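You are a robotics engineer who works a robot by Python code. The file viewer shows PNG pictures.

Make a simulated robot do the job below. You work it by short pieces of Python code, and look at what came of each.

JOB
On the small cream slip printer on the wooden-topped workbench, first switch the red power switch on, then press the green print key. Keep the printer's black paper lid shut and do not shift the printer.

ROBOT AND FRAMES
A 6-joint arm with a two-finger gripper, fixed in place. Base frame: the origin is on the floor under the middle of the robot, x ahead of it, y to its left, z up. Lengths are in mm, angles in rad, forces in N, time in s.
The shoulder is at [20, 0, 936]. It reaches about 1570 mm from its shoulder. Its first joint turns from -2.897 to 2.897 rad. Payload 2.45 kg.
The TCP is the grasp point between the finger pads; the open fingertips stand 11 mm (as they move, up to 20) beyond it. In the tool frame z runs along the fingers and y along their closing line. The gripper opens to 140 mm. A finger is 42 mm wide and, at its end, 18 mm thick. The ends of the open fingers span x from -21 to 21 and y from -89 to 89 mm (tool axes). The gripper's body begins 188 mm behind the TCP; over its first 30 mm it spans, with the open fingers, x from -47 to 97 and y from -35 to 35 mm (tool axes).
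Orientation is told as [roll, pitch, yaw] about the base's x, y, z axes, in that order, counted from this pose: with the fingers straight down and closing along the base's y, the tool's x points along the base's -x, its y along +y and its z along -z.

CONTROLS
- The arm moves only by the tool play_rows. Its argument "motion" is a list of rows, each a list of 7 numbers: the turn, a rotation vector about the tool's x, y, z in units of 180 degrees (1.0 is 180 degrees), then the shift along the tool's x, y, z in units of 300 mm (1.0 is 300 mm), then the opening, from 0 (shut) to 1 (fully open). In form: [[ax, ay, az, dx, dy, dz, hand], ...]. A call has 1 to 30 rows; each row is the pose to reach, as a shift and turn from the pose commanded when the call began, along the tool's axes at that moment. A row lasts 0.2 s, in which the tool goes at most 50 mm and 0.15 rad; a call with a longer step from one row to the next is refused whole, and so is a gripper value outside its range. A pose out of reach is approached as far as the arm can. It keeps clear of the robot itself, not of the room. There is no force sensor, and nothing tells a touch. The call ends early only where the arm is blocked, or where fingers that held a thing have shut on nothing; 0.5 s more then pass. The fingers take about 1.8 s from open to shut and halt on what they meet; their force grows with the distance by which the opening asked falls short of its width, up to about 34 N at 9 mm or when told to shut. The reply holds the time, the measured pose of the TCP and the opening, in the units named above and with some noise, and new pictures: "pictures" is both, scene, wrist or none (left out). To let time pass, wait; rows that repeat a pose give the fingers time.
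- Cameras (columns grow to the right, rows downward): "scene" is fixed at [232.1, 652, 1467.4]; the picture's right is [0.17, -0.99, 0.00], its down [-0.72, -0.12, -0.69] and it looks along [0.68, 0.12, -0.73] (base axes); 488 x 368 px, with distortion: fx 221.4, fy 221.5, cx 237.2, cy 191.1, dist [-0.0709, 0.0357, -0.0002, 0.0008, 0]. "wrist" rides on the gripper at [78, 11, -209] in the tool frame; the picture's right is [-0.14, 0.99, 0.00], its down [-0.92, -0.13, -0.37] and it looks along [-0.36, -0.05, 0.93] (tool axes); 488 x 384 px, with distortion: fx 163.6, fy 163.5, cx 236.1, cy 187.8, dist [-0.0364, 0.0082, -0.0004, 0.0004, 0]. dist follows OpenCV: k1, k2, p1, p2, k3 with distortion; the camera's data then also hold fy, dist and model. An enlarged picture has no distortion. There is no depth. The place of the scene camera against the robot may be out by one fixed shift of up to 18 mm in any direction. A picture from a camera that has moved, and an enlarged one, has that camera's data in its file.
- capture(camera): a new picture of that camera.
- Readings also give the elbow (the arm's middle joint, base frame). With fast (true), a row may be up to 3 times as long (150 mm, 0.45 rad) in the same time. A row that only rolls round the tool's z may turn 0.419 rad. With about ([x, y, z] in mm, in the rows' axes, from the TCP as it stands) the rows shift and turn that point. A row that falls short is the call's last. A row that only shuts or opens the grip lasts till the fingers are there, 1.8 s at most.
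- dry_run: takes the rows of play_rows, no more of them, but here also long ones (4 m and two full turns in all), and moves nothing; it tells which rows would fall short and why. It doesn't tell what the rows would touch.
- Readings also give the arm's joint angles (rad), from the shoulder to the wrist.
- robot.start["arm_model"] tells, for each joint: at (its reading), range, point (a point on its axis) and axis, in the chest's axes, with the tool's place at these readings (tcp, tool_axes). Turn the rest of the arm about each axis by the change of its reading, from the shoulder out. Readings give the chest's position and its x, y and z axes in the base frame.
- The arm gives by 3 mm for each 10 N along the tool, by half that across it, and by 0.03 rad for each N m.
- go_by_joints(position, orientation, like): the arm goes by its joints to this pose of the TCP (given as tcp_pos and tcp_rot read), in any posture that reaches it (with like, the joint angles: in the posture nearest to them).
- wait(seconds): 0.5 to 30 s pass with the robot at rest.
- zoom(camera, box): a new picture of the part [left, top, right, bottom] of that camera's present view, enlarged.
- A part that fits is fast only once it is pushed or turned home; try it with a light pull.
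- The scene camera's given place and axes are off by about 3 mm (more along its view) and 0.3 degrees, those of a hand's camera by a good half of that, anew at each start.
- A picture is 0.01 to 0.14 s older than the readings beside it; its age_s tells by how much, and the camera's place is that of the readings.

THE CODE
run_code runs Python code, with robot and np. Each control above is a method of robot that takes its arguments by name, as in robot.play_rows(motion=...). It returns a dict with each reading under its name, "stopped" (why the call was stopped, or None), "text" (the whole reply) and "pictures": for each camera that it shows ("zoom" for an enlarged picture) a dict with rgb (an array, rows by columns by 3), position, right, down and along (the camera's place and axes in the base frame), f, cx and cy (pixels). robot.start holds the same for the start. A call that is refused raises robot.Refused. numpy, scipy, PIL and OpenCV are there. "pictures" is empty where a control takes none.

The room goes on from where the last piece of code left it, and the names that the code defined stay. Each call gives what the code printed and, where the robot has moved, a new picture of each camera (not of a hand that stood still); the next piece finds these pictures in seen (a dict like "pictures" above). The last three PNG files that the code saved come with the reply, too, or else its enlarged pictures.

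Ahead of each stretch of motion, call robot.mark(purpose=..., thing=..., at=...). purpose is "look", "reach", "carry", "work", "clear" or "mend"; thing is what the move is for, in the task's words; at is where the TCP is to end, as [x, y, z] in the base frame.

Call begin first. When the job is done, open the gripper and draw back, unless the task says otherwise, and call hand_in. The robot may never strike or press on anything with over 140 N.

Request:
begin()

```text
The code runs in /workdir/runs/start0.
time: 0.0
tcp_pos: [348.2, 740.3, 1212.9]
tcp_rot: [0.001, 0.0, 0.001]
width: 140.1
joint angles: [-1.152, 0.311, 0.0, 1.447, 0.0, 1.384, 1.15]
elbow: [123.2, 234.8, 1589.4]
chest position: [-0.5, -0.6, 935.6]
chest axes: [[1.0, 0.0004, 0.0], [-0.0004, 1.0, -0.0001], [0.0, 0.0001, 1.0]]
at 0 s; pictures: scene, wrist
```

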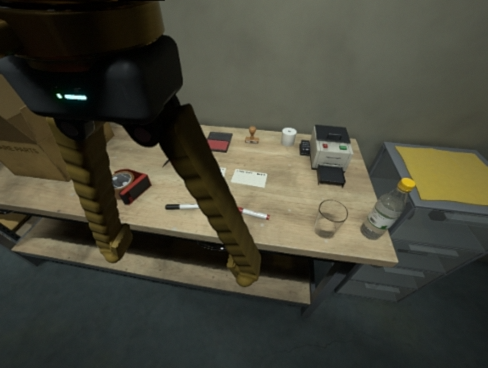

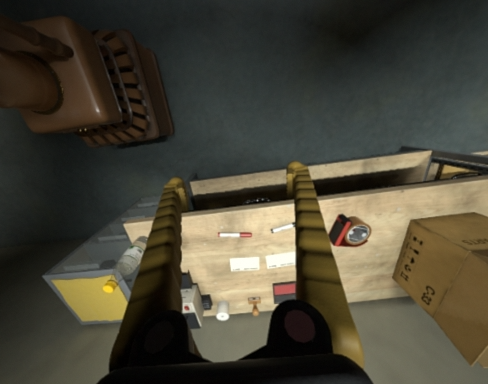

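```python
print(robot.start.keys())
print(robot.start['arm_model'])
for k,p in robot.start['pictures'].items():
    print(k,{a:b for a,b in p.items() if a!='rgb'})
z1=robot.zoom(camera='scene',box=[290,115,370,195])
z2=robot.zoom(camera='wrist',box=[160,260,240,340])
print(z1['text']); print({a:b for a,b in z1['pictures']['zoom'].items() if a!='rgb'}, z1['pictures']['zoom']['rgb'].shape)
```

```text
dict_keys(['stopped', 'text', 'time', 'tcp_pos', 'tcp_rot', 'width', 'joint angles', 'elbow', 'chest position', 'chest axes', 'pictures', 'arm_model'])
{'at': [-1.15244, 0.30997, 0.0, 1.44635, 0.00087, 1.38422, 1.1507], 'range': [[-2.86234, 2.86234], [-1.46608, 2.05949], [0.0, 0.0], [0.03491, 2.56563], [-2.86234, 2.86234], [-2.00713, 2.00713], [-3.00197, 3.00197]], 'point': [[20.0, -0.1, -216.9], [20.0, -0.1, 0.3], [46.0, 58.4, 200.3], [125.3, 236.7, 652.3], [199.2, 402.9, 667.1], [348.5, 738.8, 598.1], [348.5, 738.9, 528.1]], 'axis': [[0.0, 0.0001, -1.0], [-0.9137, 0.4063, 0.0], [0.0, 0.0, 0.0], [-0.9137, 0.4063, 0.0], [0.3993, 0.8981, -0.1844], [-0.9137, 0.4065, 0.0009], [-0.0003, 0.0014, -1.0]], 'slides': [False, False, False, False, False, False, False], 'tcp': [348.4, 739.2, 278.1], 'tool_axes': [[-1.0, -0.0015, 0.0003], [-0.0015, 1.0, 0.0014], [-0.0003, 0.0014, -1.0]]}
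scene {'position': array([ 232.1,  652. , 1467.4]), 'right': array([ 0.168 , -0.9858,  0.    ]), 'down': array([-0.7182, -0.1224, -0.685 ]), 'along': array([ 0.6753,  0.1151, -0.7285]), 'f': 221.4, 'cx': 237.2, 'cy': 191.1, 'fy': 221.5, 'dist': array([-0.0709,  0.0357, -0.0002,  0.0008,  0.    ]), 'model': 'radial', 'age_s': 0.04}
wrist {'position': array([ 270.5,  751. , 1421.7]), 'right': array([1.346e-01, 9.909e-01, 8.000e-04]), 'down': array([ 0.9209, -0.1254,  0.3694]), 'along': array([ 0.3661, -0.0489, -0.9293]), 'f': 163.6, 'cx': 236.1, 'cy': 187.8, 'fy': 163.5, 'dist': array([-0.0364,  0.0082, -0.0004,  0.0004,  0.    ]), 'model': 'radial', 'age_s': 0.047}
4.54 times; it has an f, cx and cy of its own
{'position': array([ 232.1,  652. , 1467.4]), 'right': array([ 0.168 , -0.9858,  0.    ]), 'down': array([-0.7182, -0.1224, -0.685 ]), 'along': array([ 0.6753,  0.1151, -0.7285]), 'f': 1004.7, 'cx': -185.3, 'cy': 354.1, 'age_s': 0.04} (372, 488, 3)
at 0 s; pictures: 002_zoom.png, 003_zoom.png
```

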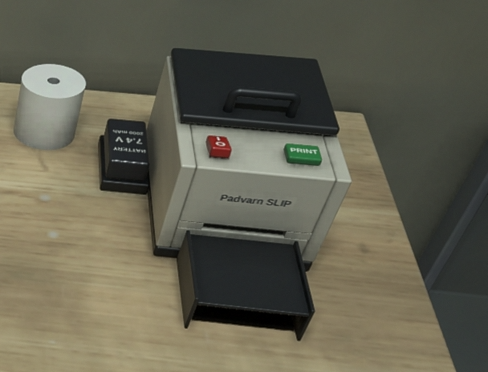

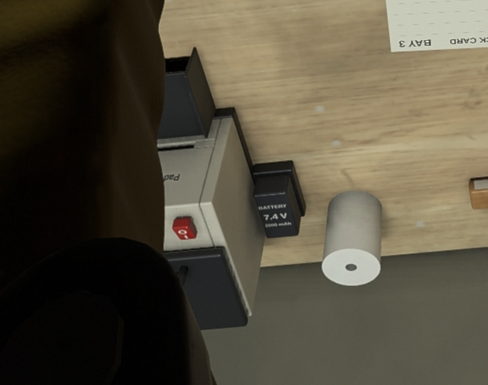

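```python
from PIL import Image
import cv2
def ray(p,u,v):
    if 'dist' in p:
        K=np.array([[p['f'],0,p['cx']],[0,p['fy'],p['cy']],[0,0,1]])
        x,y=cv2.undistortPoints(np.array([[[u,v]]],float),K,np.array(p['dist']))[0,0]
    else:
        x=(u-p['cx'])/p['f'];y=(v-p['cy'])/p['f']
    d=p['right']*x+p['down']*y+p['along']
    return np.array(p['position']),d/np.linalg.norm(d)
def tri(*rs):
    A=np.zeros((3,3));b=np.zeros(3)
    for o,d in rs:
        M=np.eye(3)-np.outer(d,d);A+=M;b+=M@o
    X=np.linalg.solve(A,b)
    return X,[round(float(np.linalg.norm(np.cross(X-o,d))),1) for o,d in rs]
def proj(p,X):
    d=np.array(X)-p['position'];c=np.array([d@p['right'],d@p['down'],d@p['along']])
    if 'dist' in p:
        K=np.array([[p['f'],0,p['cx']],[0,p['fy'],p['cy']],[0,0,1]])
        return cv2.projectPoints(c[None],np.zeros(3),np.zeros(3),K,np.array(p['dist']))[0][0,0]
    return np.array([p['cx']+p['f']*c[0]/c[2],p['cy']+p['f']*c[1]/c[2]])
def atz(r,z):
    o,d=r;return o+d*(z-o[2])/d[2]
def save(p,name,s=2):
    im=Image.fromarray(p['rgb']);im.resize((im.width*s,im.height*s),Image.BICUBIC).save(name)
np.set_printoptions(precision=3,suppress=True)
S1=z1['pictures']['zoom'];W1=z2['pictures']['zoom']
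print('sw',tri(ray(S1,219,144),ray(W1,184,232)))
print('roll',tri(ray(S1,53,80),ray(W1,351,267)))
print('tray top corner',tri(ray(S1,196,304),ray(W1,194,49)))
S2=robot.zoom(camera='scene',box=[314,130,354,160])['pictures']['zoom']
W2=robot.zoom(camera='wrist',box=[174,294,204,320])['pictures']['zoom']
S3=robot.zoom(camera='scene',box=[230,110,440,280])['pictures']['zoom']
save(S2,'a.png');save(W2,'b.png');save(S3,'c.png')
```

```text
sw (array([996.04 , 432.249, 963.257]), [3.0, 3.0])
roll (array([1138.944,  566.463,  924.049]), [3.7, 3.7])
tray top corner (array([895.772, 434.573, 856.523]), [12.2, 12.2])
at 0 s; pictures: a.png, b.png, c.png
```

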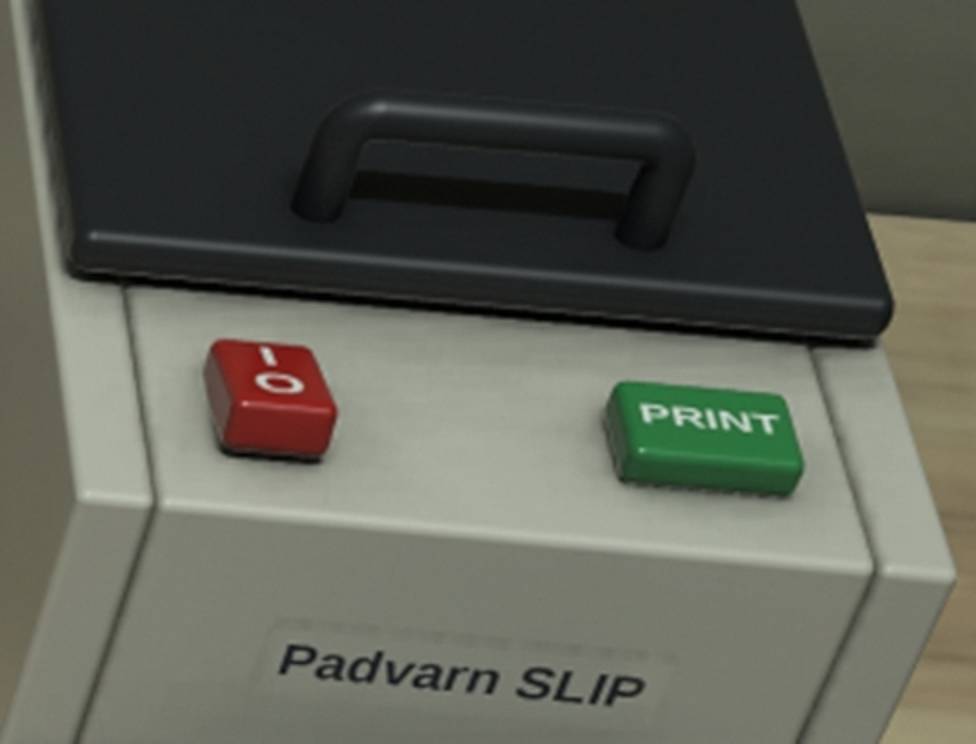

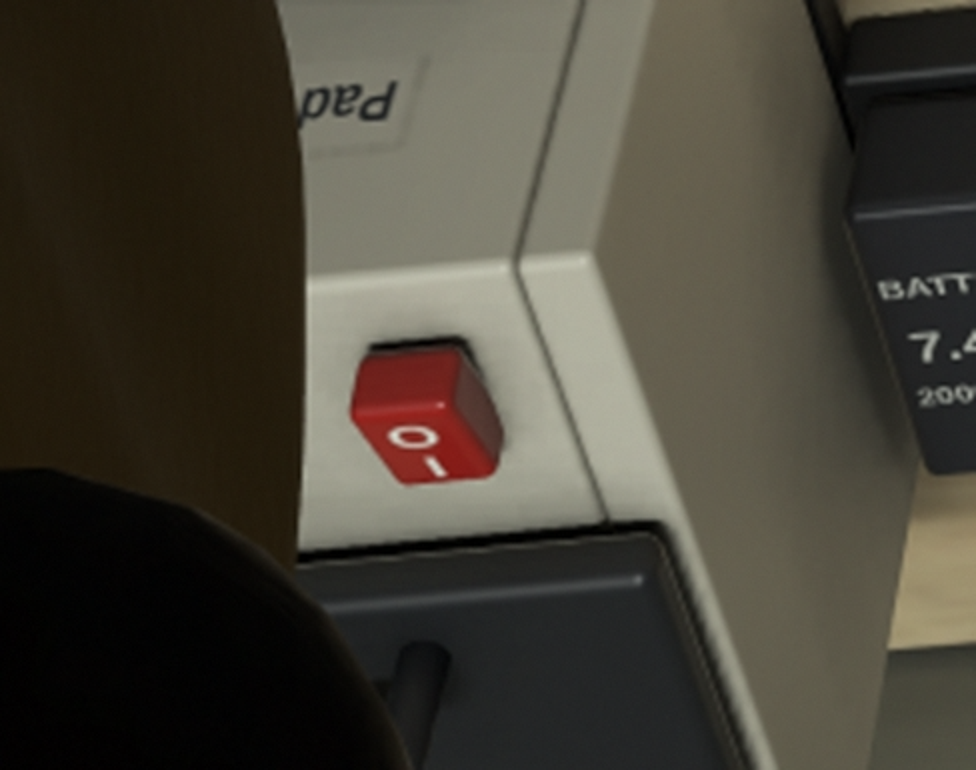

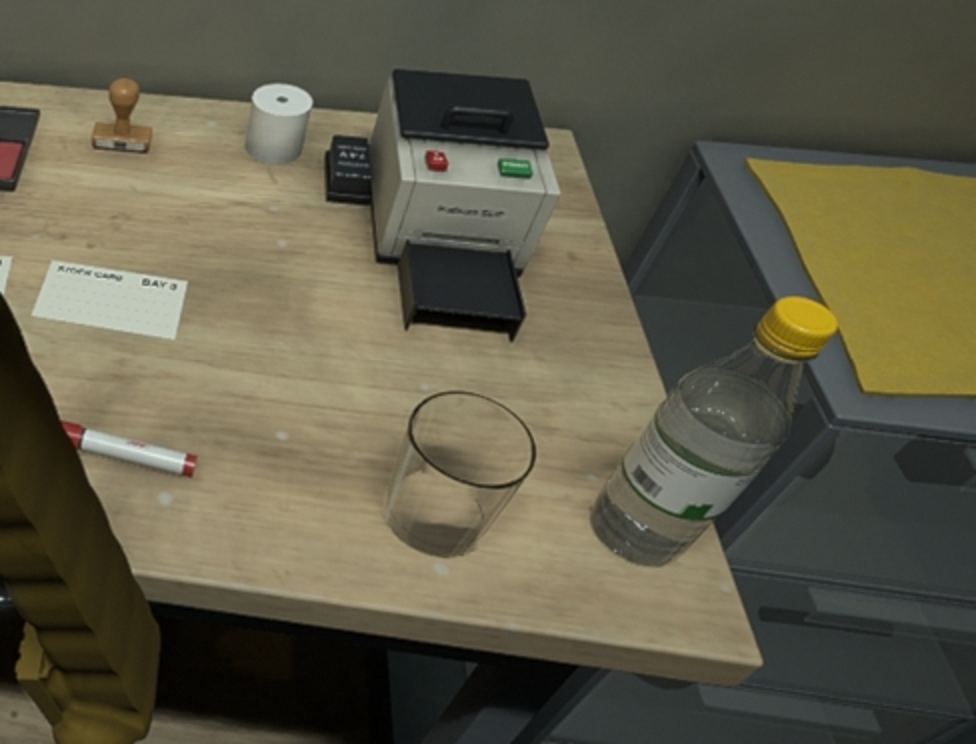

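```python
for n,a,b in [('O',(279,383),(413,437)),('I',(266,355),(435,466)),('corner',(80,496),(590,257)),('seam',(155,503),(518,263)),('lidc',(92,235),(640,579)),('seam2',(127,287),(607,521))]:
    print(n,tri(ray(S2,a[0]/2,a[1]/2),ray(W2,b[0]/2,b[1]/2)))
F1=robot.zoom(camera='scene',box=[205,225,285,295])['pictures']['zoom']
F2=robot.zoom(camera='scene',box=[75,200,155,270])['pictures']['zoom']
F3=robot.zoom(camera='wrist',box=[150,140,330,260])['pictures']['zoom']
save(F1,'a.png');save(F2,'b.png');save(F3,'c.png')
```

```text
O (array([993.871, 431.789, 964.9  ]), [3.0, 3.0])
I (array([1003.031,  432.678,  963.874]), [3.2, 3.2])
corner (array([970.739, 462.986, 955.159]), [2.9, 2.9])
seam (array([973.729, 450.236, 953.11 ]), [3.0, 3.0])
lidc (array([1032.85 ,  458.737,  964.874]), [3.2, 3.2])
seam2 (array([1036.711,  449.499,  953.193]), [2.9, 2.9])
at 0 s; pictures: a.png, b.png, c.png
```

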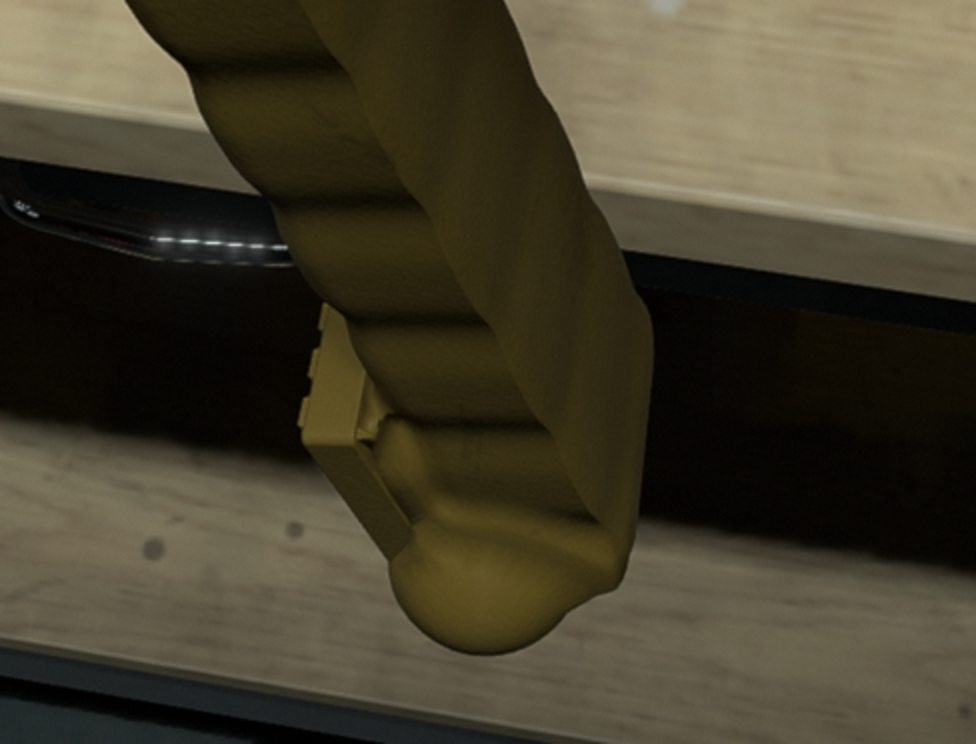

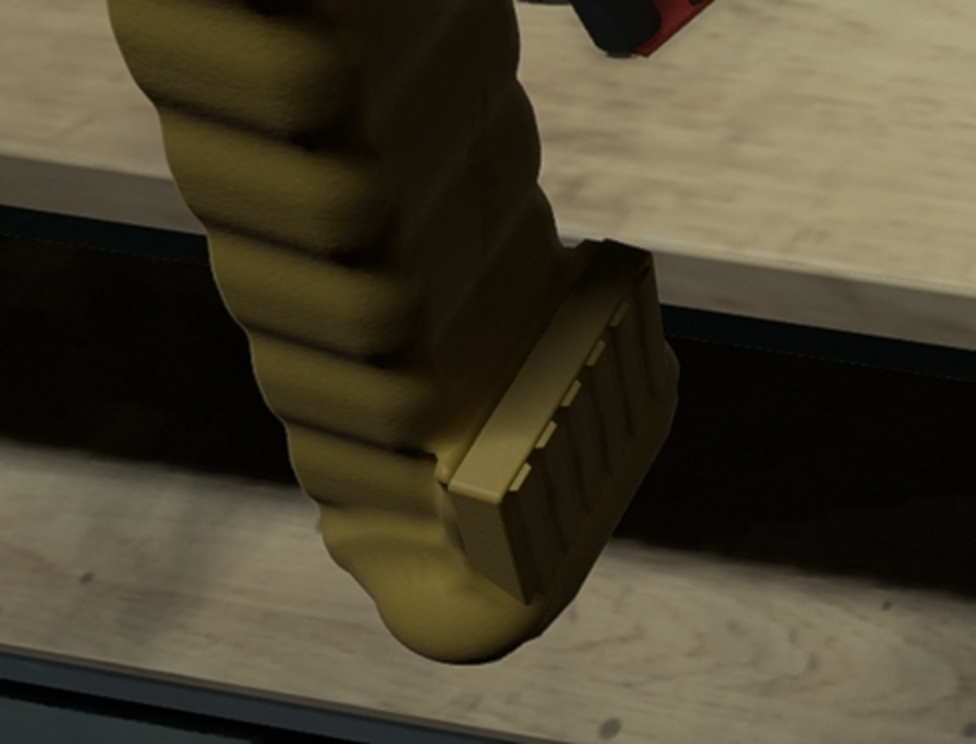

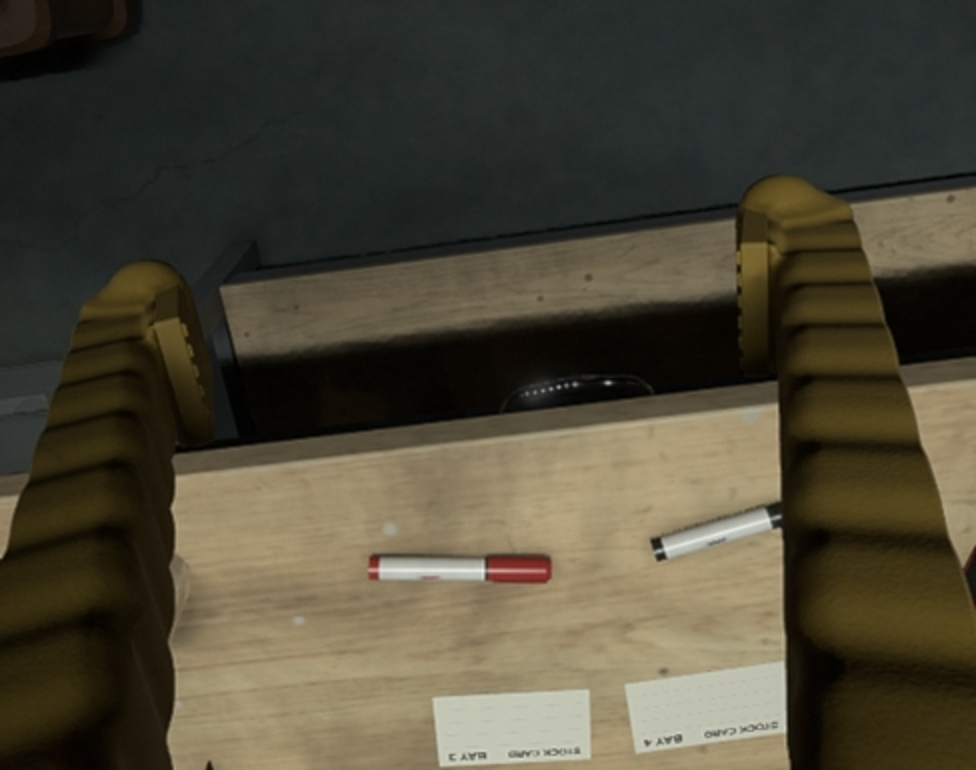

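```python
from scipy.spatial.transform import Rotation as Rot, Slerp
for n,a,z in [('cl',(80,496),954),('cr',(950,575),954),('print',(708,420),962),('lidr',(885,303),965),('hl',(318,208),965),('hr',(642,236),965)]:
    print(n,atz(ray(S2,a[0]/2,a[1]/2),z))
P0=robot.start['pictures']
print('cap',tri(ray(S3,402,158),ray(P0['wrist'],108,289)))
R0=np.diag([-1.,1,-1])
def RR(r,p,y): return Rot.from_euler('xyz',[r,p,y]).as_matrix()@R0
cmd={'p':np.array(robot.start['tcp_pos'],float),'R':RR(*robot.start['tcp_rot']),'g':1.0}
def rows_from(poses):
    out=[]
    for p,R,g in poses:
        rv=Rot.from_matrix(cmd['R'].T@R).as_rotvec()/np.pi
        d=cmd['R'].T@(np.array(p)-cmd['p'])/300
        out.append([*map(float,rv),*map(float,d),float(g)])
    return out
def line(p,R,g,n,ease=True,gn=None):
    sl=Slerp([0,1],Rot.from_matrix([cmd['R'],R]));o=[]
    for i in range(1,n+1):
        t=i/n;s=t*t*(3-2*t) if ease else t
        gs=min(1,i/(gn or n))
        o.append((cmd['p']+(np.array(p)-cmd['p'])*s,sl(s).as_matrix(),cmd['g']+(g-cmd['g'])*gs))
    return o
def play(poses,pictures='both'):
    r=robot.play_rows(motion=rows_from(poses),pictures=pictures)
    cmd['p'],cmd['R'],cmd['g']=np.array(poses[-1][0],float),poses[-1][1],poses[-1][2]
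    print(r['text']);print('stopped',r['stopped'],'cmd',cmd['p'])
    return r
pl=line([930,445,1070],RR(0,-0.4,0),0,23,gn=16)
print(robot.dry_run(motion=rows_from(pl))['text'])
```

```text
cl [977.544 461.944 954.   ]
cr [979.306 324.395 954.   ]
print [1004.901  360.883  962.   ]
lidr [1040.206  327.781  965.   ]
hl [1053.606  419.005  965.   ]
hr [1054.114  365.181  965.   ]
cap (array([ 700.418,  280.475, 1072.582]), [2.8, 2.8])
every row is in reach
at 0 s; pictures: scene, wrist
```

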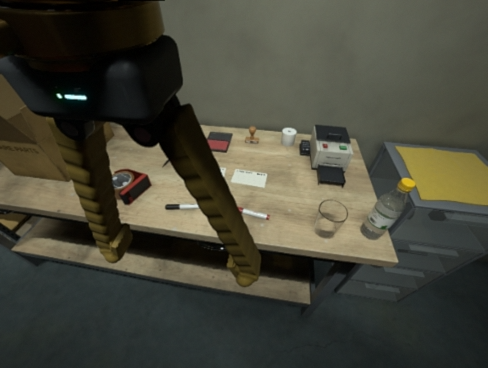

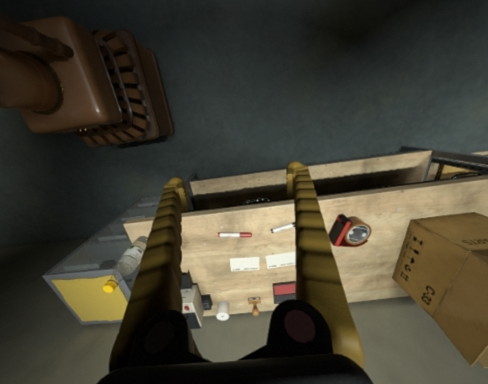

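```python
tgt=[985,441,1060]
pl=line(tgt,RR(0,-0.4,0),0,23,gn=16)
robot.mark(purpose='reach',thing='red power switch',at=tgt)
r=play(pl)
print(proj(r['pictures']['wrist'],[998,432,964]),proj(r['pictures']['wrist'],[1002,361,962]),proj(r['pictures']['scene'],tgt))
```

```text
time: 5.2
tcp_pos: [984.4, 440.5, 1059.7]
tcp_rot: [0.0, -0.397, 0.0]
width: 0.0
joint angles: [-0.482, 0.567, 0.0, 1.356, -0.236, 0.876, 0.604]
elbow: [387.3, 192.9, 1501.2]
joints allow a turn about the tool's z of: [2.269, -3.491]
chest position: [-0.4, -0.6, 935.6]
chest axes: [[1.0, 0.0004, -0.0001], [-0.0004, 1.0, -0.0001], [0.0001, 0.0001, 1.0]]
stopped None cmd [ 985.  441. 1060.]
[228.91  155.447] [191.968 161.935] [330.564 125.265]
at 5 s; pictures: scene, wrist
```

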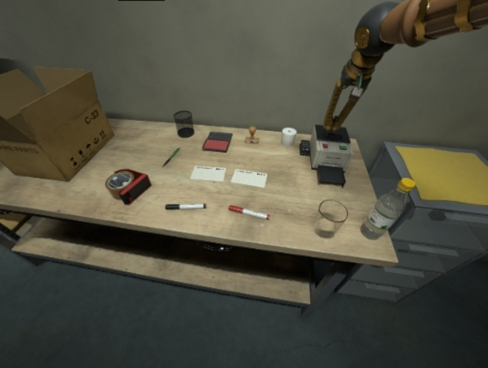

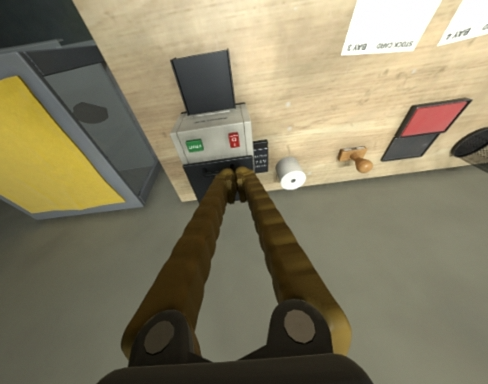

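```python
P1=r['pictures'];r1=r
W3=robot.zoom(camera='wrist',box=[165,105,270,190])['pictures']['zoom']
W4=robot.zoom(camera='wrist',box=[214,124,254,156])['pictures']['zoom']
S4=robot.zoom(camera='scene',box=[304,112,360,158])['pictures']['zoom']
save(W3,'a.png');save(W4,'b.png');save(S4,'c.png')
```

```text
at 5 s; pictures: a.png, b.png, c.png
```

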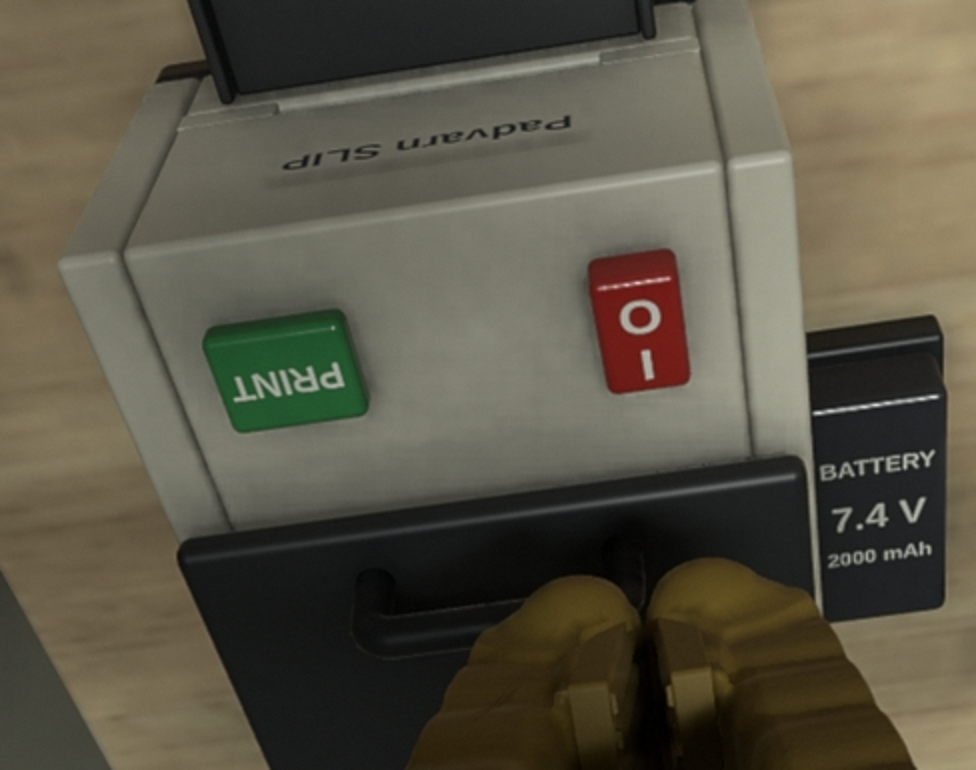

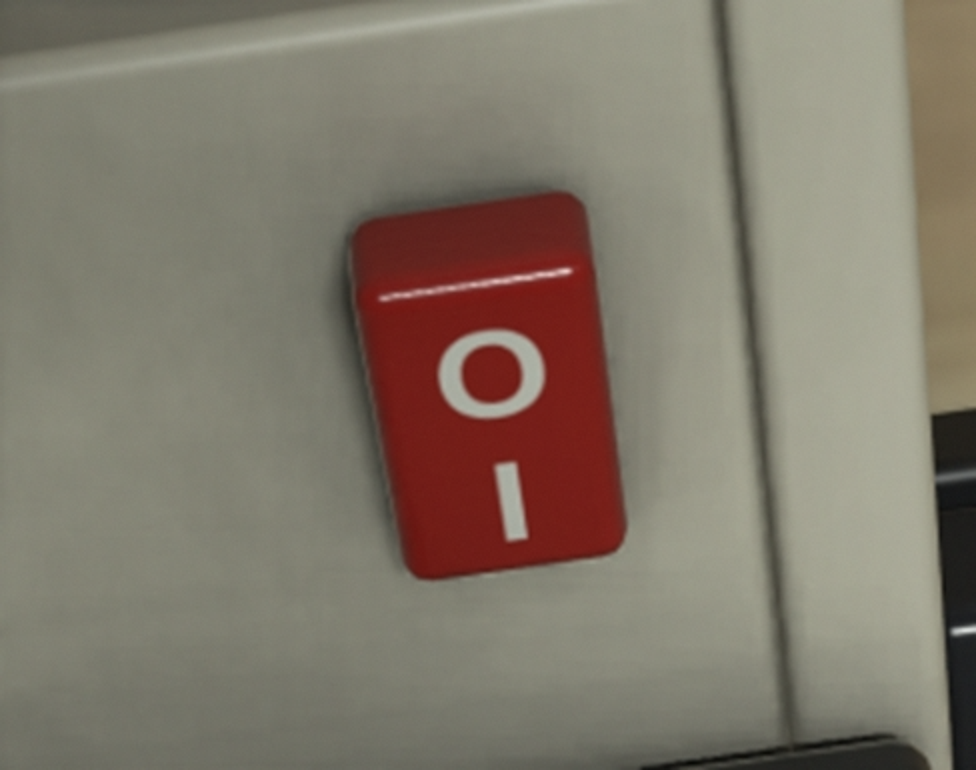

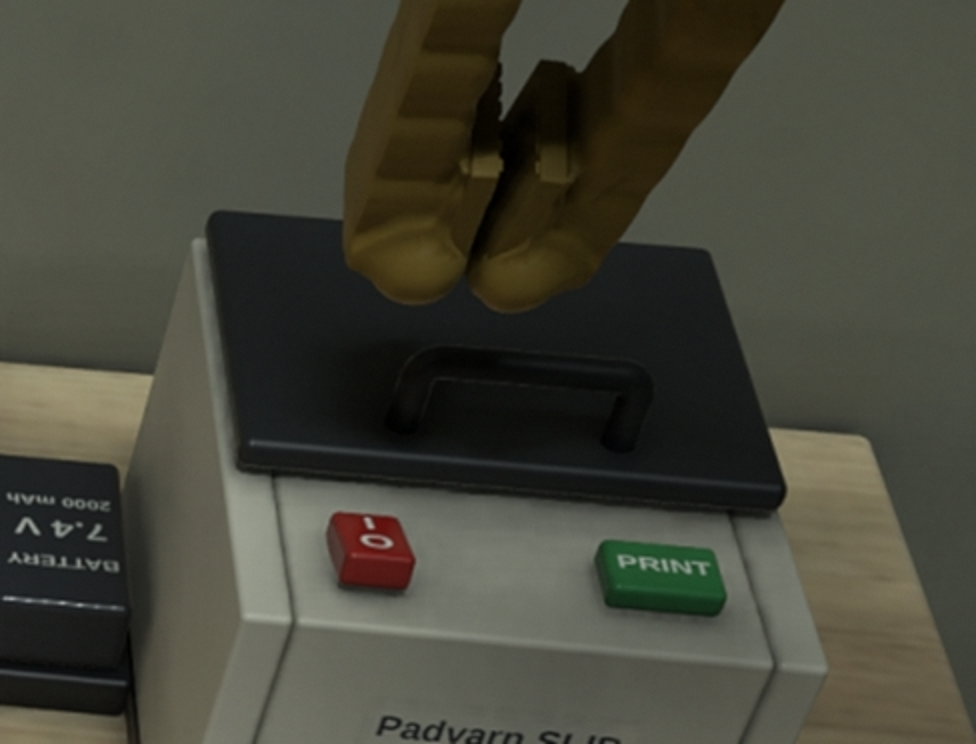

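```python
def r2(p,a): return ray(p,(a[0]+.5)/2-.5,(a[1]+.5)/2-.5)
pts={'O':((279,383),(413,437),(W4,(492,374))),
'I':((266,355),(435,466),(W4,(511,502))),
'Iend':((264,346),(440,476),(W4,(517,541))),
'swFL':((235,403),(440,405),(W4,(571,270))),
'corner':((80,496),(590,257),(W3,(787,155))),
'seam':((155,503),(518,263),(W3,(722,163))),
'seam2':((127,287),(607,521),(W3,(752,458)))}
for n,(a,b,(w,c)) in pts.items():
    print(n,'ww',tri(r2(W2,b),r2(w,c)),'sw',tri(r2(S2,a),r2(w,c)))
for n,a,c in [('print',(708,420),(288,383)),('cr',(950,575),(63,265)),('seamr',(874,570),(122,256)),('keyFL',(634,448),(334,328))]:
    print(n,tri(r2(S2,a),r2(W3,c)))
Rm=RR(*r1['tcp_rot']);pm=np.array(r1['tcp_pos'])
for n,a,c in [('ballL',(415,258),(706,612)),('ballR',(515,268),(583,630)),('padL',(484,177),(690,670)),('padR',(553,181),(588,685))]:
    X,e=tri(r2(S4,a),r2(W3,c));print(n,X,e,Rm.T@(X-pm))
```

```text
O ww (array([957.438, 446.506, 984.305]), [0.3, 0.3]) sw (array([949.988, 446.025, 997.6  ]), [0.7, 0.7])
I ww (array([968.235, 446.425, 981.866]), [0.2, 0.2]) sw (array([960.029, 446.217, 995.767]), [0.4, 0.4])
Iend ww (array([971.433, 446.341, 981.401]), [0.1, 0.1]) sw (array([963.009, 446.178, 995.453]), [0.5, 0.5])
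swFL ww (array([950.922, 452.399, 984.371]), [0.1, 0.1]) sw (array([944.844, 452.249, 996.392]), [0.1, 0.1])
corner ww (array([937.555, 475.109, 973.529]), [0.5, 0.5]) sw (array([932.285, 473.612, 985.27 ]), [0.0, 0.0])
seam ww (array([937.312, 464.12 , 973.55 ]), [0.6, 0.6]) sw (array([931.607, 462.782, 985.924]), [0.3, 0.3])
seam2 ww (array([995.87 , 464.131, 974.517]), [0.4, 0.4]) sw (array([985.975, 463.089, 988.969]), [0.0, 0.0])
print (array([953.317, 383.221, 995.907]), [2.7, 2.7])
cr (array([932.111, 349.056, 985.814]), [3.8, 3.8])
seamr (array([932.018, 359.607, 985.716]), [3.4, 3.4])
keyFL (array([945.169, 394.272, 995.092]), [1.9, 1.9])
ballL [ 963.609  452.703 1061.021] [1.5, 1.5] [18.664 12.203 -9.257]
ballR [ 960.87   433.916 1063.207] [0.4, 0.4] [ 20.344  -6.584 -12.332]
padL [ 947.885  449.428 1090.16 ] [0.7, 0.7] [ 21.898   8.928 -42.209]
padR [ 945.993  436.77  1091.97 ] [0.1, 0.1] [ 22.942  -3.73  -44.61 ]
at 5 s; pictures: none, as the robot has not moved
```

```python
W5=robot.zoom(camera='wrist',box=[212,160,258,196])['pictures']['zoom']
S5=robot.zoom(camera='scene',box=[319,117,343,135])['pictures']['zoom']
def saveg(p,name,g=0.6,s=2):
    a=(255*(p['rgb']/255.)**g).astype(np.uint8)
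    im=Image.fromarray(a);im.resize((im.width*s,im.height*s),Image.BICUBIC).save(name)
saveg(W5,'a.png');saveg(S5,'b.png');print(W5['f'],S5['f'])
```

```text
1734.2 3332.8
at 5 s; pictures: a.png, b.png
```

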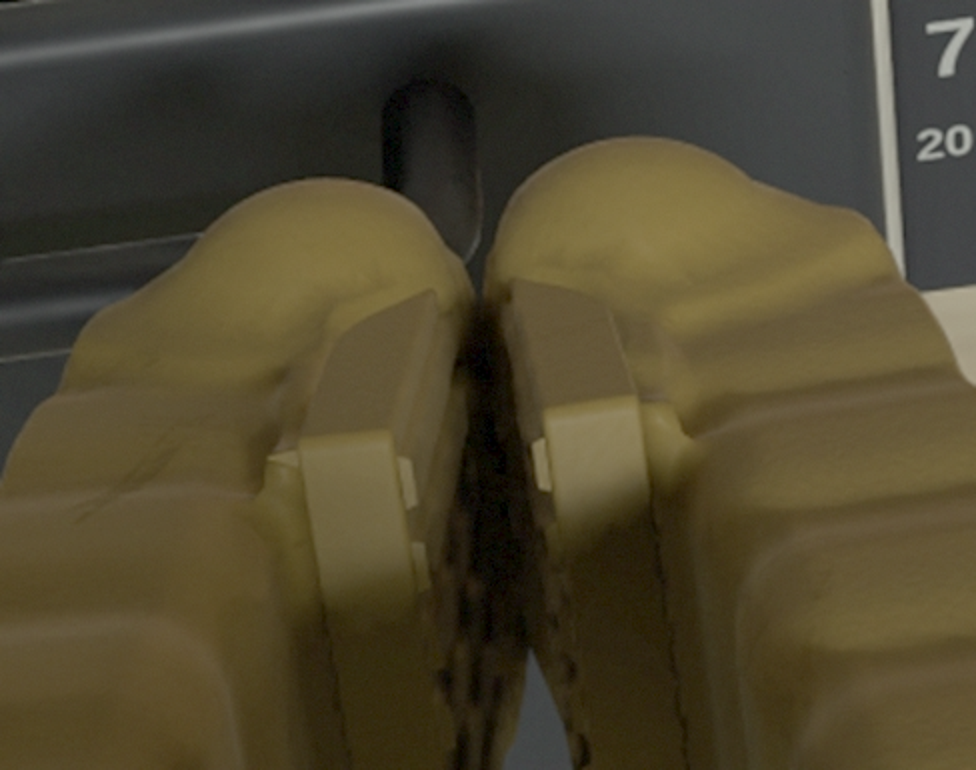

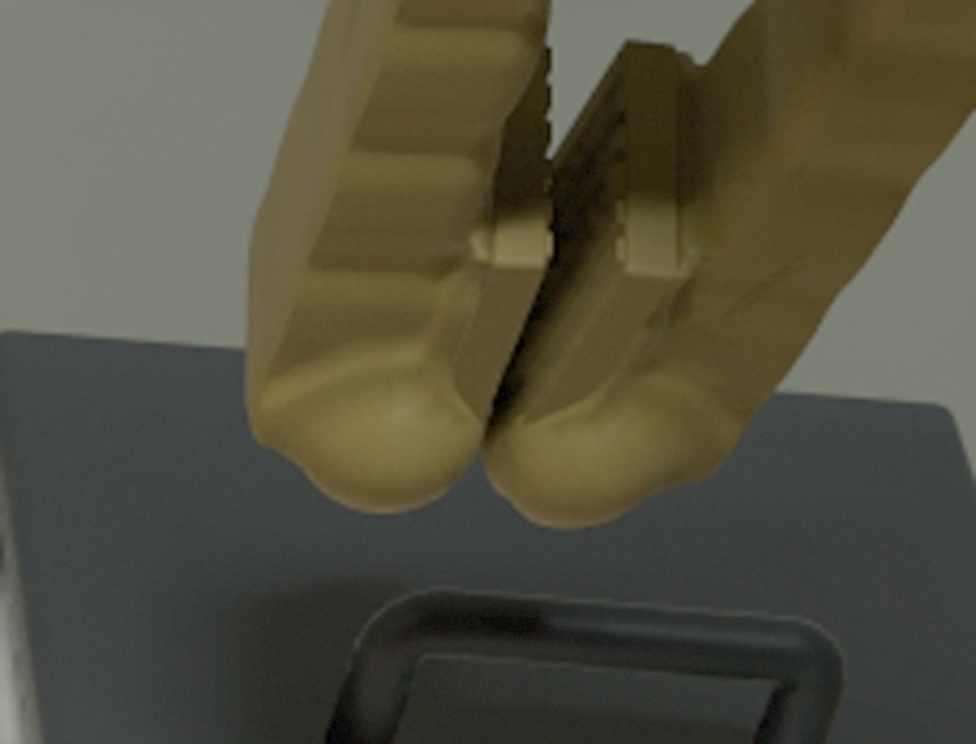

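```python
from scipy.optimize import least_squares
Rs=RR(*robot.start['tcp_rot'])
for w in (W1,W2,F3): w['Rt']=Rs
for w in (W3,W4,W5): w['Rt']=Rm
T={}
for n,(a,b,(w,c)) in pts.items(): T[n]=[(S2,a),(W2,b),(w,c)]
for n,a,c in [('print',(708,420),(288,383)),('cr',(950,575),(63,265)),('seamr',(874,570),(122,256))]: T[n]=[(S2,a),(W3,c)]
T['oLu']=[(F2,(500,502)),(F3,(743,243))];T['oLl']=[(F2,(530,603)),(F3,(745,212))]
T['oRu']=[(F1,(304,444)),(F3,(178,318))];T['oRl']=[(F1,(394,560)),(F3,(180,285))]
for n,a,c in [('cLui',(546,266),(543,409)),('cLuo',(493,264),(638,396)),('cLl',(482,420),(513,280)),('cRui',(627,274),(391,431)),('cRuo',(682,277),(301,438)),('cRl',(524,423),(434,291))]: T[n]=[(S5,a),(W5,c)]
def cr(p,a,x):
    o,d=r2(p,a)
    if 'Rt' in p: return o+p['Rt']@x[6:9],Rot.from_rotvec(p['Rt']@x[9:12]).apply(d)
    return o+x[:3],Rot.from_rotvec(x[3:6]).apply(d)
def res(x):
    e=list(x/np.array([9]*3+[.004]*3+[1.5]*3+[.0025]*3))
    for n,obs in T.items():
        rs=[cr(p,a,x) for p,a in obs];X,_=tri(*rs)
        for o,d in rs: e+=list(np.cross(X-o,d)/(0.3+0.0006*np.linalg.norm(X-o)))
    return np.array(e)
s=least_squares(res,np.zeros(12),x_scale=[1]*3+[.001]*3+[1]*3+[.001]*3);xc=s.x;print(xc,s.cost)
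ps=np.array(robot.start['tcp_pos'])
for n,obs in T.items():
    X,e=tri(*[cr(p,a,xc) for p,a in obs])
    print(n,X,e, Rs.T@(X-ps) if n[0]=='o' else (Rm.T@(X-pm) if n[:2] in('cL','cR') else ''))
for n,a,c in [('ballL',(385,420),(637,290)),('ballR',(572,436),(322,330))]:
    X,e=tri(cr(S5,a,xc),cr(W5,c,xc));print(n,X,e,Rm.T@(X-pm))
for p,a in [(S5,(383,513)),(S5,(565,528)),(W5,(625,137)),(W5,(310,178))]:
    o,d=cr(p,a,xc);o=Rm.T@(o-pm);d=Rm.T@d
    print([ (o+d*(z-o[2])/d[2]).round(1) for z in (0,10,20)])
```

```text
[  8.52    0.109 -14.018   0.001   0.001   0.001  -0.235  -0.003  -0.138
  -0.001   0.002   0.   ] 4.801839802255775
O [957.957 446.338 982.418] [0.1, 0.0, 0.1] 
I [968.799 446.362 980.036] [0.2, 0.2, 0.0] 
Iend [972.013 446.254 979.555] [0.1, 0.2, 0.1] 
swFL [951.537 452.669 982.343] [0.8, 0.6, 0.2] 
corner [937.744 475.16  971.999] [0.0, 0.2, 0.2] 
seam [937.484 464.084 972.115] [0.2, 0.4, 0.3] 
seam2 [996.428 463.856 972.585] [0.4, 0.3, 0.2] 
print [961.749 381.361 980.522] [0.1, 0.1] 
cr [937.235 347.735 973.439] [0.3, 0.3] 
seamr [937.441 358.313 972.901] [0.1, 0.1] 
oLu [ 333.702  803.987 1237.226] [0.2, 0.2] [ 14.434  63.725 -24.262]
oLl [ 334.401  812.306 1210.675] [0.2, 0.2] [13.727 72.018  2.297]
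oRu [ 332.552  677.928 1241.193] [0.1, 0.1] [ 15.71  -62.328 -28.355]
oRl [ 333.494  669.576 1213.822] [0.1, 0.1] [ 14.776 -70.709  -0.993]
cLui [ 963.158  445.852 1072.036] [0.0, 0.0] [ 14.82    5.352 -19.59 ]
cLuo [ 963.626  451.303 1071.489] [0.1, 0.1] [ 14.6    10.803 -18.904]
cLl [ 973.658  444.054 1047.063] [0.1, 0.1] [14.793  3.554  7.5  ]
cRui [ 963.575  437.041 1071.684] [0.0, 0.0] [ 14.572  -3.459 -19.104]
cRuo [ 962.222  431.854 1072.673] [0.2, 0.2] [ 15.437  -8.646 -20.539]
cRl [ 973.992  439.105 1046.848] [0.1, 0.1] [14.568 -1.395  7.828]
ballL [ 980.297  452.25  1042.048] [0.5, 0.5] [10.609 11.75  14.692]
ballR [ 979.858  431.292 1042.327] [0.5, 0.5] [10.906 -9.208 14.266]
[array([34.6, 16.6,  0. ]), array([26.9, 13.6, 10. ]), array([19.2, 10.6, 20. ])]
[array([34.5, -3.3,  0. ]), array([26.8, -6.6, 10. ]), array([19.1, -9.9, 20. ])]
[array([24.9, 11.9,  0. ]), array([22.4, 11.9, 10. ]), array([19.9, 11.9, 20. ])]
[array([25. , -7.5,  0. ]), array([22.5, -8.4, 10. ]), array([20. , -9.4, 20. ])]
at 5 s; pictures: none, as the robot has not moved
```

```python
Rp=RR(0,-0.4,0)
tgt=[961.3,435.5,1018]
robot.mark(purpose='reach',thing='red power switch',at=tgt)
r=play(line(tgt,Rp,0,5),pictures='none')
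def look(r,c,hw=22,sw=16):
    pw=robot.capture(camera='wrist')['pictures']['wrist']
    u,v=proj(pw,c);W=robot.zoom(camera='wrist',box=[int(u-hw),int(v-hw*.78),int(u+hw),int(v+hw*.78)])['pictures']['zoom']
    W['Rt']=RR(*r['tcp_rot'])
    u,v=proj(P1['scene'],np.array(c)-xc[:3]);S=robot.zoom(camera='scene',box=[int(u-sw),int(v-sw*.75),int(u+sw),int(v+sw*.75)])['pictures']['zoom']
    saveg(W,'a.png',.8);saveg(S,'b.png',.8);return W,S
W6,S6=look(r,[961,446,982]);r6=r
```

```text
time: 6.6
tcp_pos: [961.9, 434.6, 1017.8]
tcp_rot: [-0.001, -0.398, -0.002]
width: 0.0
joint angles: [-0.489, 0.555, 0.0, 1.459, -0.26, 0.789, 0.641]
elbow: [379.6, 192.7, 1504.2]
joints allow a turn about the tool's z of: [2.269, -3.665]
chest position: [-0.4, -0.6, 935.6]
chest axes: [[1.0, 0.0004, -0.0001], [-0.0004, 1.0, -0.0001], [0.0001, 0.0001, 1.0]]
stopped None cmd [ 961.3  435.5 1018. ]
at 7 s; pictures: scene, wrist, a.png, b.png
```

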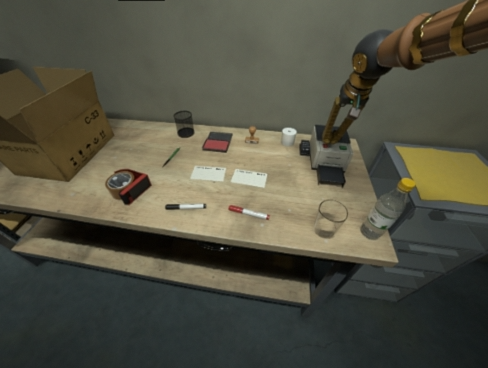

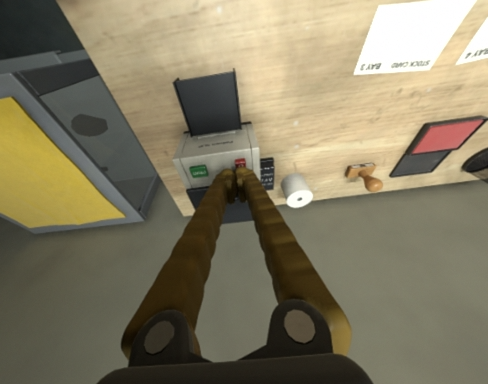

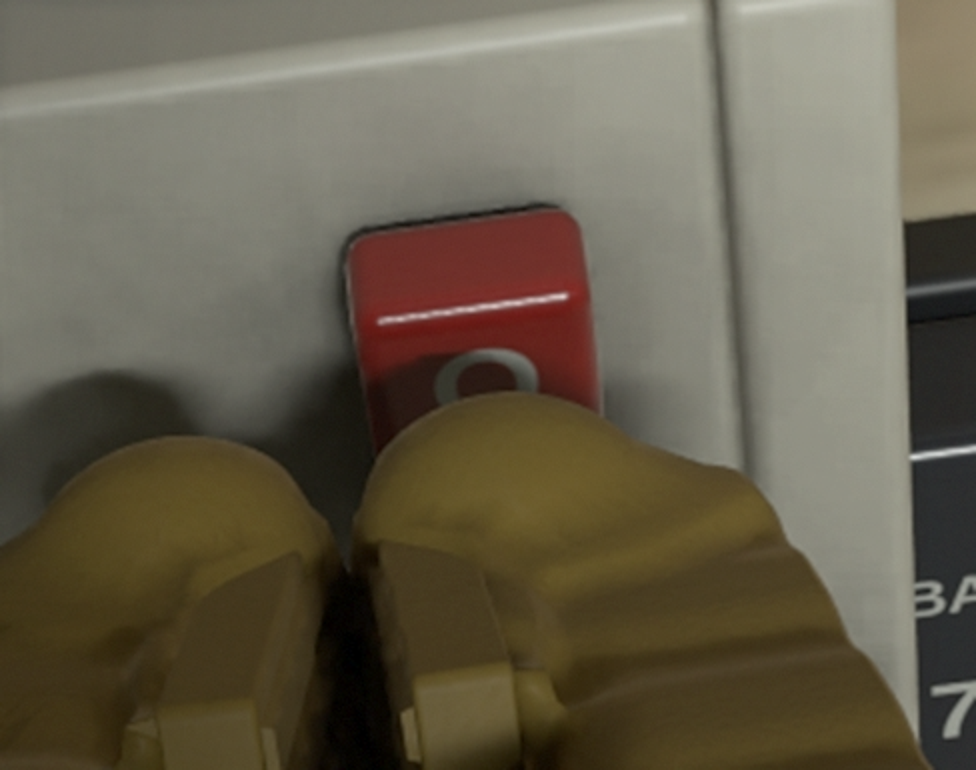

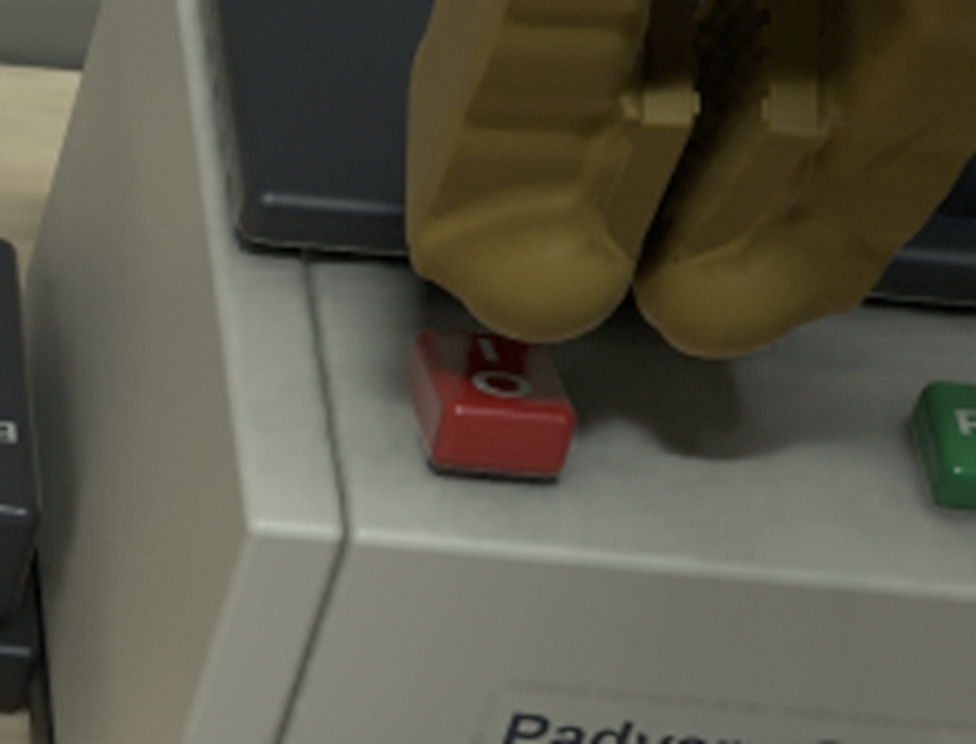

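```python
for n,a,c in [('ballL',(545,252),(518,550)),('O',(501,383),(486,388)),('swFL',(461,409),(567,297)),('seam',(346,540),(712,8))]:
    print(n,tri(cr(S6,a,xc),cr(W6,c,xc)))
```

```text
ballL (array([ 957.841,  446.664, 1001.41 ]), [0.1, 0.1])
O (array([960.141, 445.837, 980.98 ]), [0.1, 0.1])
swFL (array([952.81 , 451.754, 981.736]), [0.4, 0.4])
seam (array([939.499, 463.595, 970.302]), [0.4, 0.4])
at 7 s; pictures: none, as the robot has not moved
```

```python
tgt=[959.8,435.0,1002.5]
robot.mark(purpose='work',thing='red power switch',at=tgt)
r=play([([960.3,435.1,1013],Rp,0),([959.8,435,1008.5],Rp,0),([959.8,435,1005],Rp,0),(tgt,Rp,0)],pictures='none')
W7,S7=look(r,[961,446,982])
```

```text
time: 7.5
tcp_pos: [959.0, 434.6, 1007.1]
tcp_rot: [0.001, -0.395, 0.001]
width: 0.0
joint angles: [-0.489, 0.557, 0.0, 1.477, -0.264, 0.77, 0.648]
elbow: [384.7, 191.9, 1505.1]
joints allow a turn about the tool's z of: [2.269, -3.665]
chest position: [-0.5, -0.6, 935.6]
chest axes: [[1.0, 0.0004, 0.0], [-0.0004, 1.0, 0.0], [0.0, 0.0, 1.0]]
stopped None cmd [ 959.8  435.  1002.5]
at 8 s; pictures: scene, wrist, a.png, b.png
```

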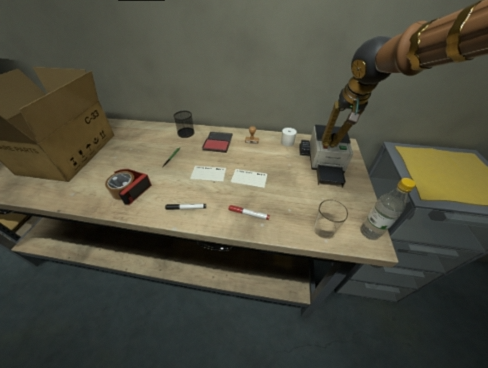

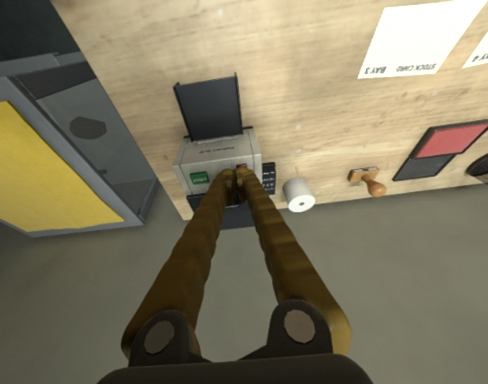

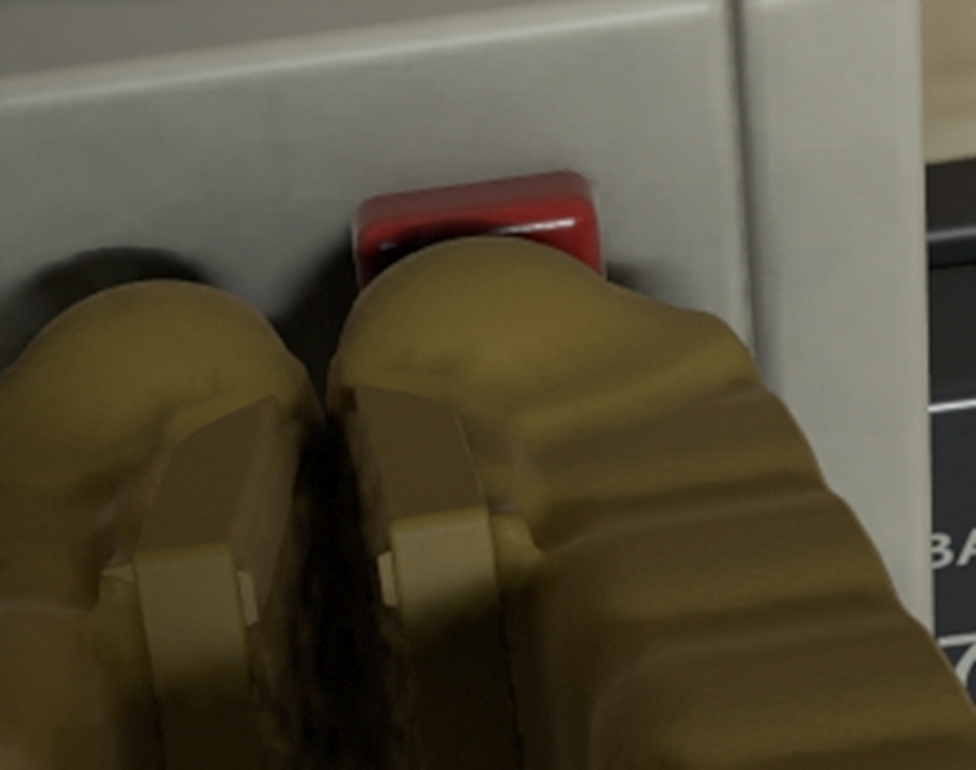

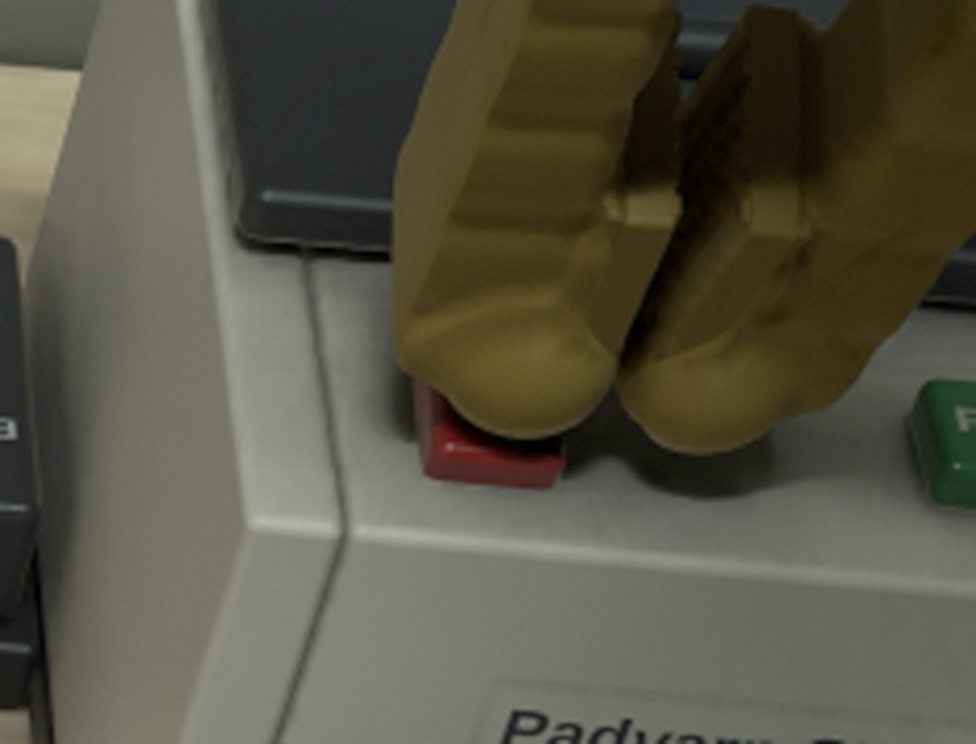

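```python
tgt=[965,380.5,1021]
robot.mark(purpose='reach',thing='green print key',at=tgt)
r=play([([959.8,435,1013],Rp,0),([960,431,1024],Rp,0),([961,418,1030],Rp,0),([963,399,1031],Rp,0),([964.5,385,1027],Rp,0),(tgt,Rp,0)],pictures='none')
W8,S8=look(r,[961,412,982],hw=45,sw=20)
```

```text
time: 9.2
tcp_pos: [965.8, 379.9, 1021.7]
tcp_rot: [0.0, -0.397, -0.001]
width: 0.0
joint angles: [-0.433, 0.524, 0.0, 1.508, -0.237, 0.759, 0.576]
elbow: [371.0, 165.0, 1519.3]
joints allow a turn about the tool's z of: [2.443, -3.491]
chest position: [-0.4, -0.6, 935.6]
chest axes: [[1.0, 0.0004, -0.0001], [-0.0004, 1.0, -0.0001], [0.0001, 0.0001, 1.0]]
stopped None cmd [ 965.   380.5 1021. ]
at 9 s; pictures: scene, wrist, a.png, b.png
```

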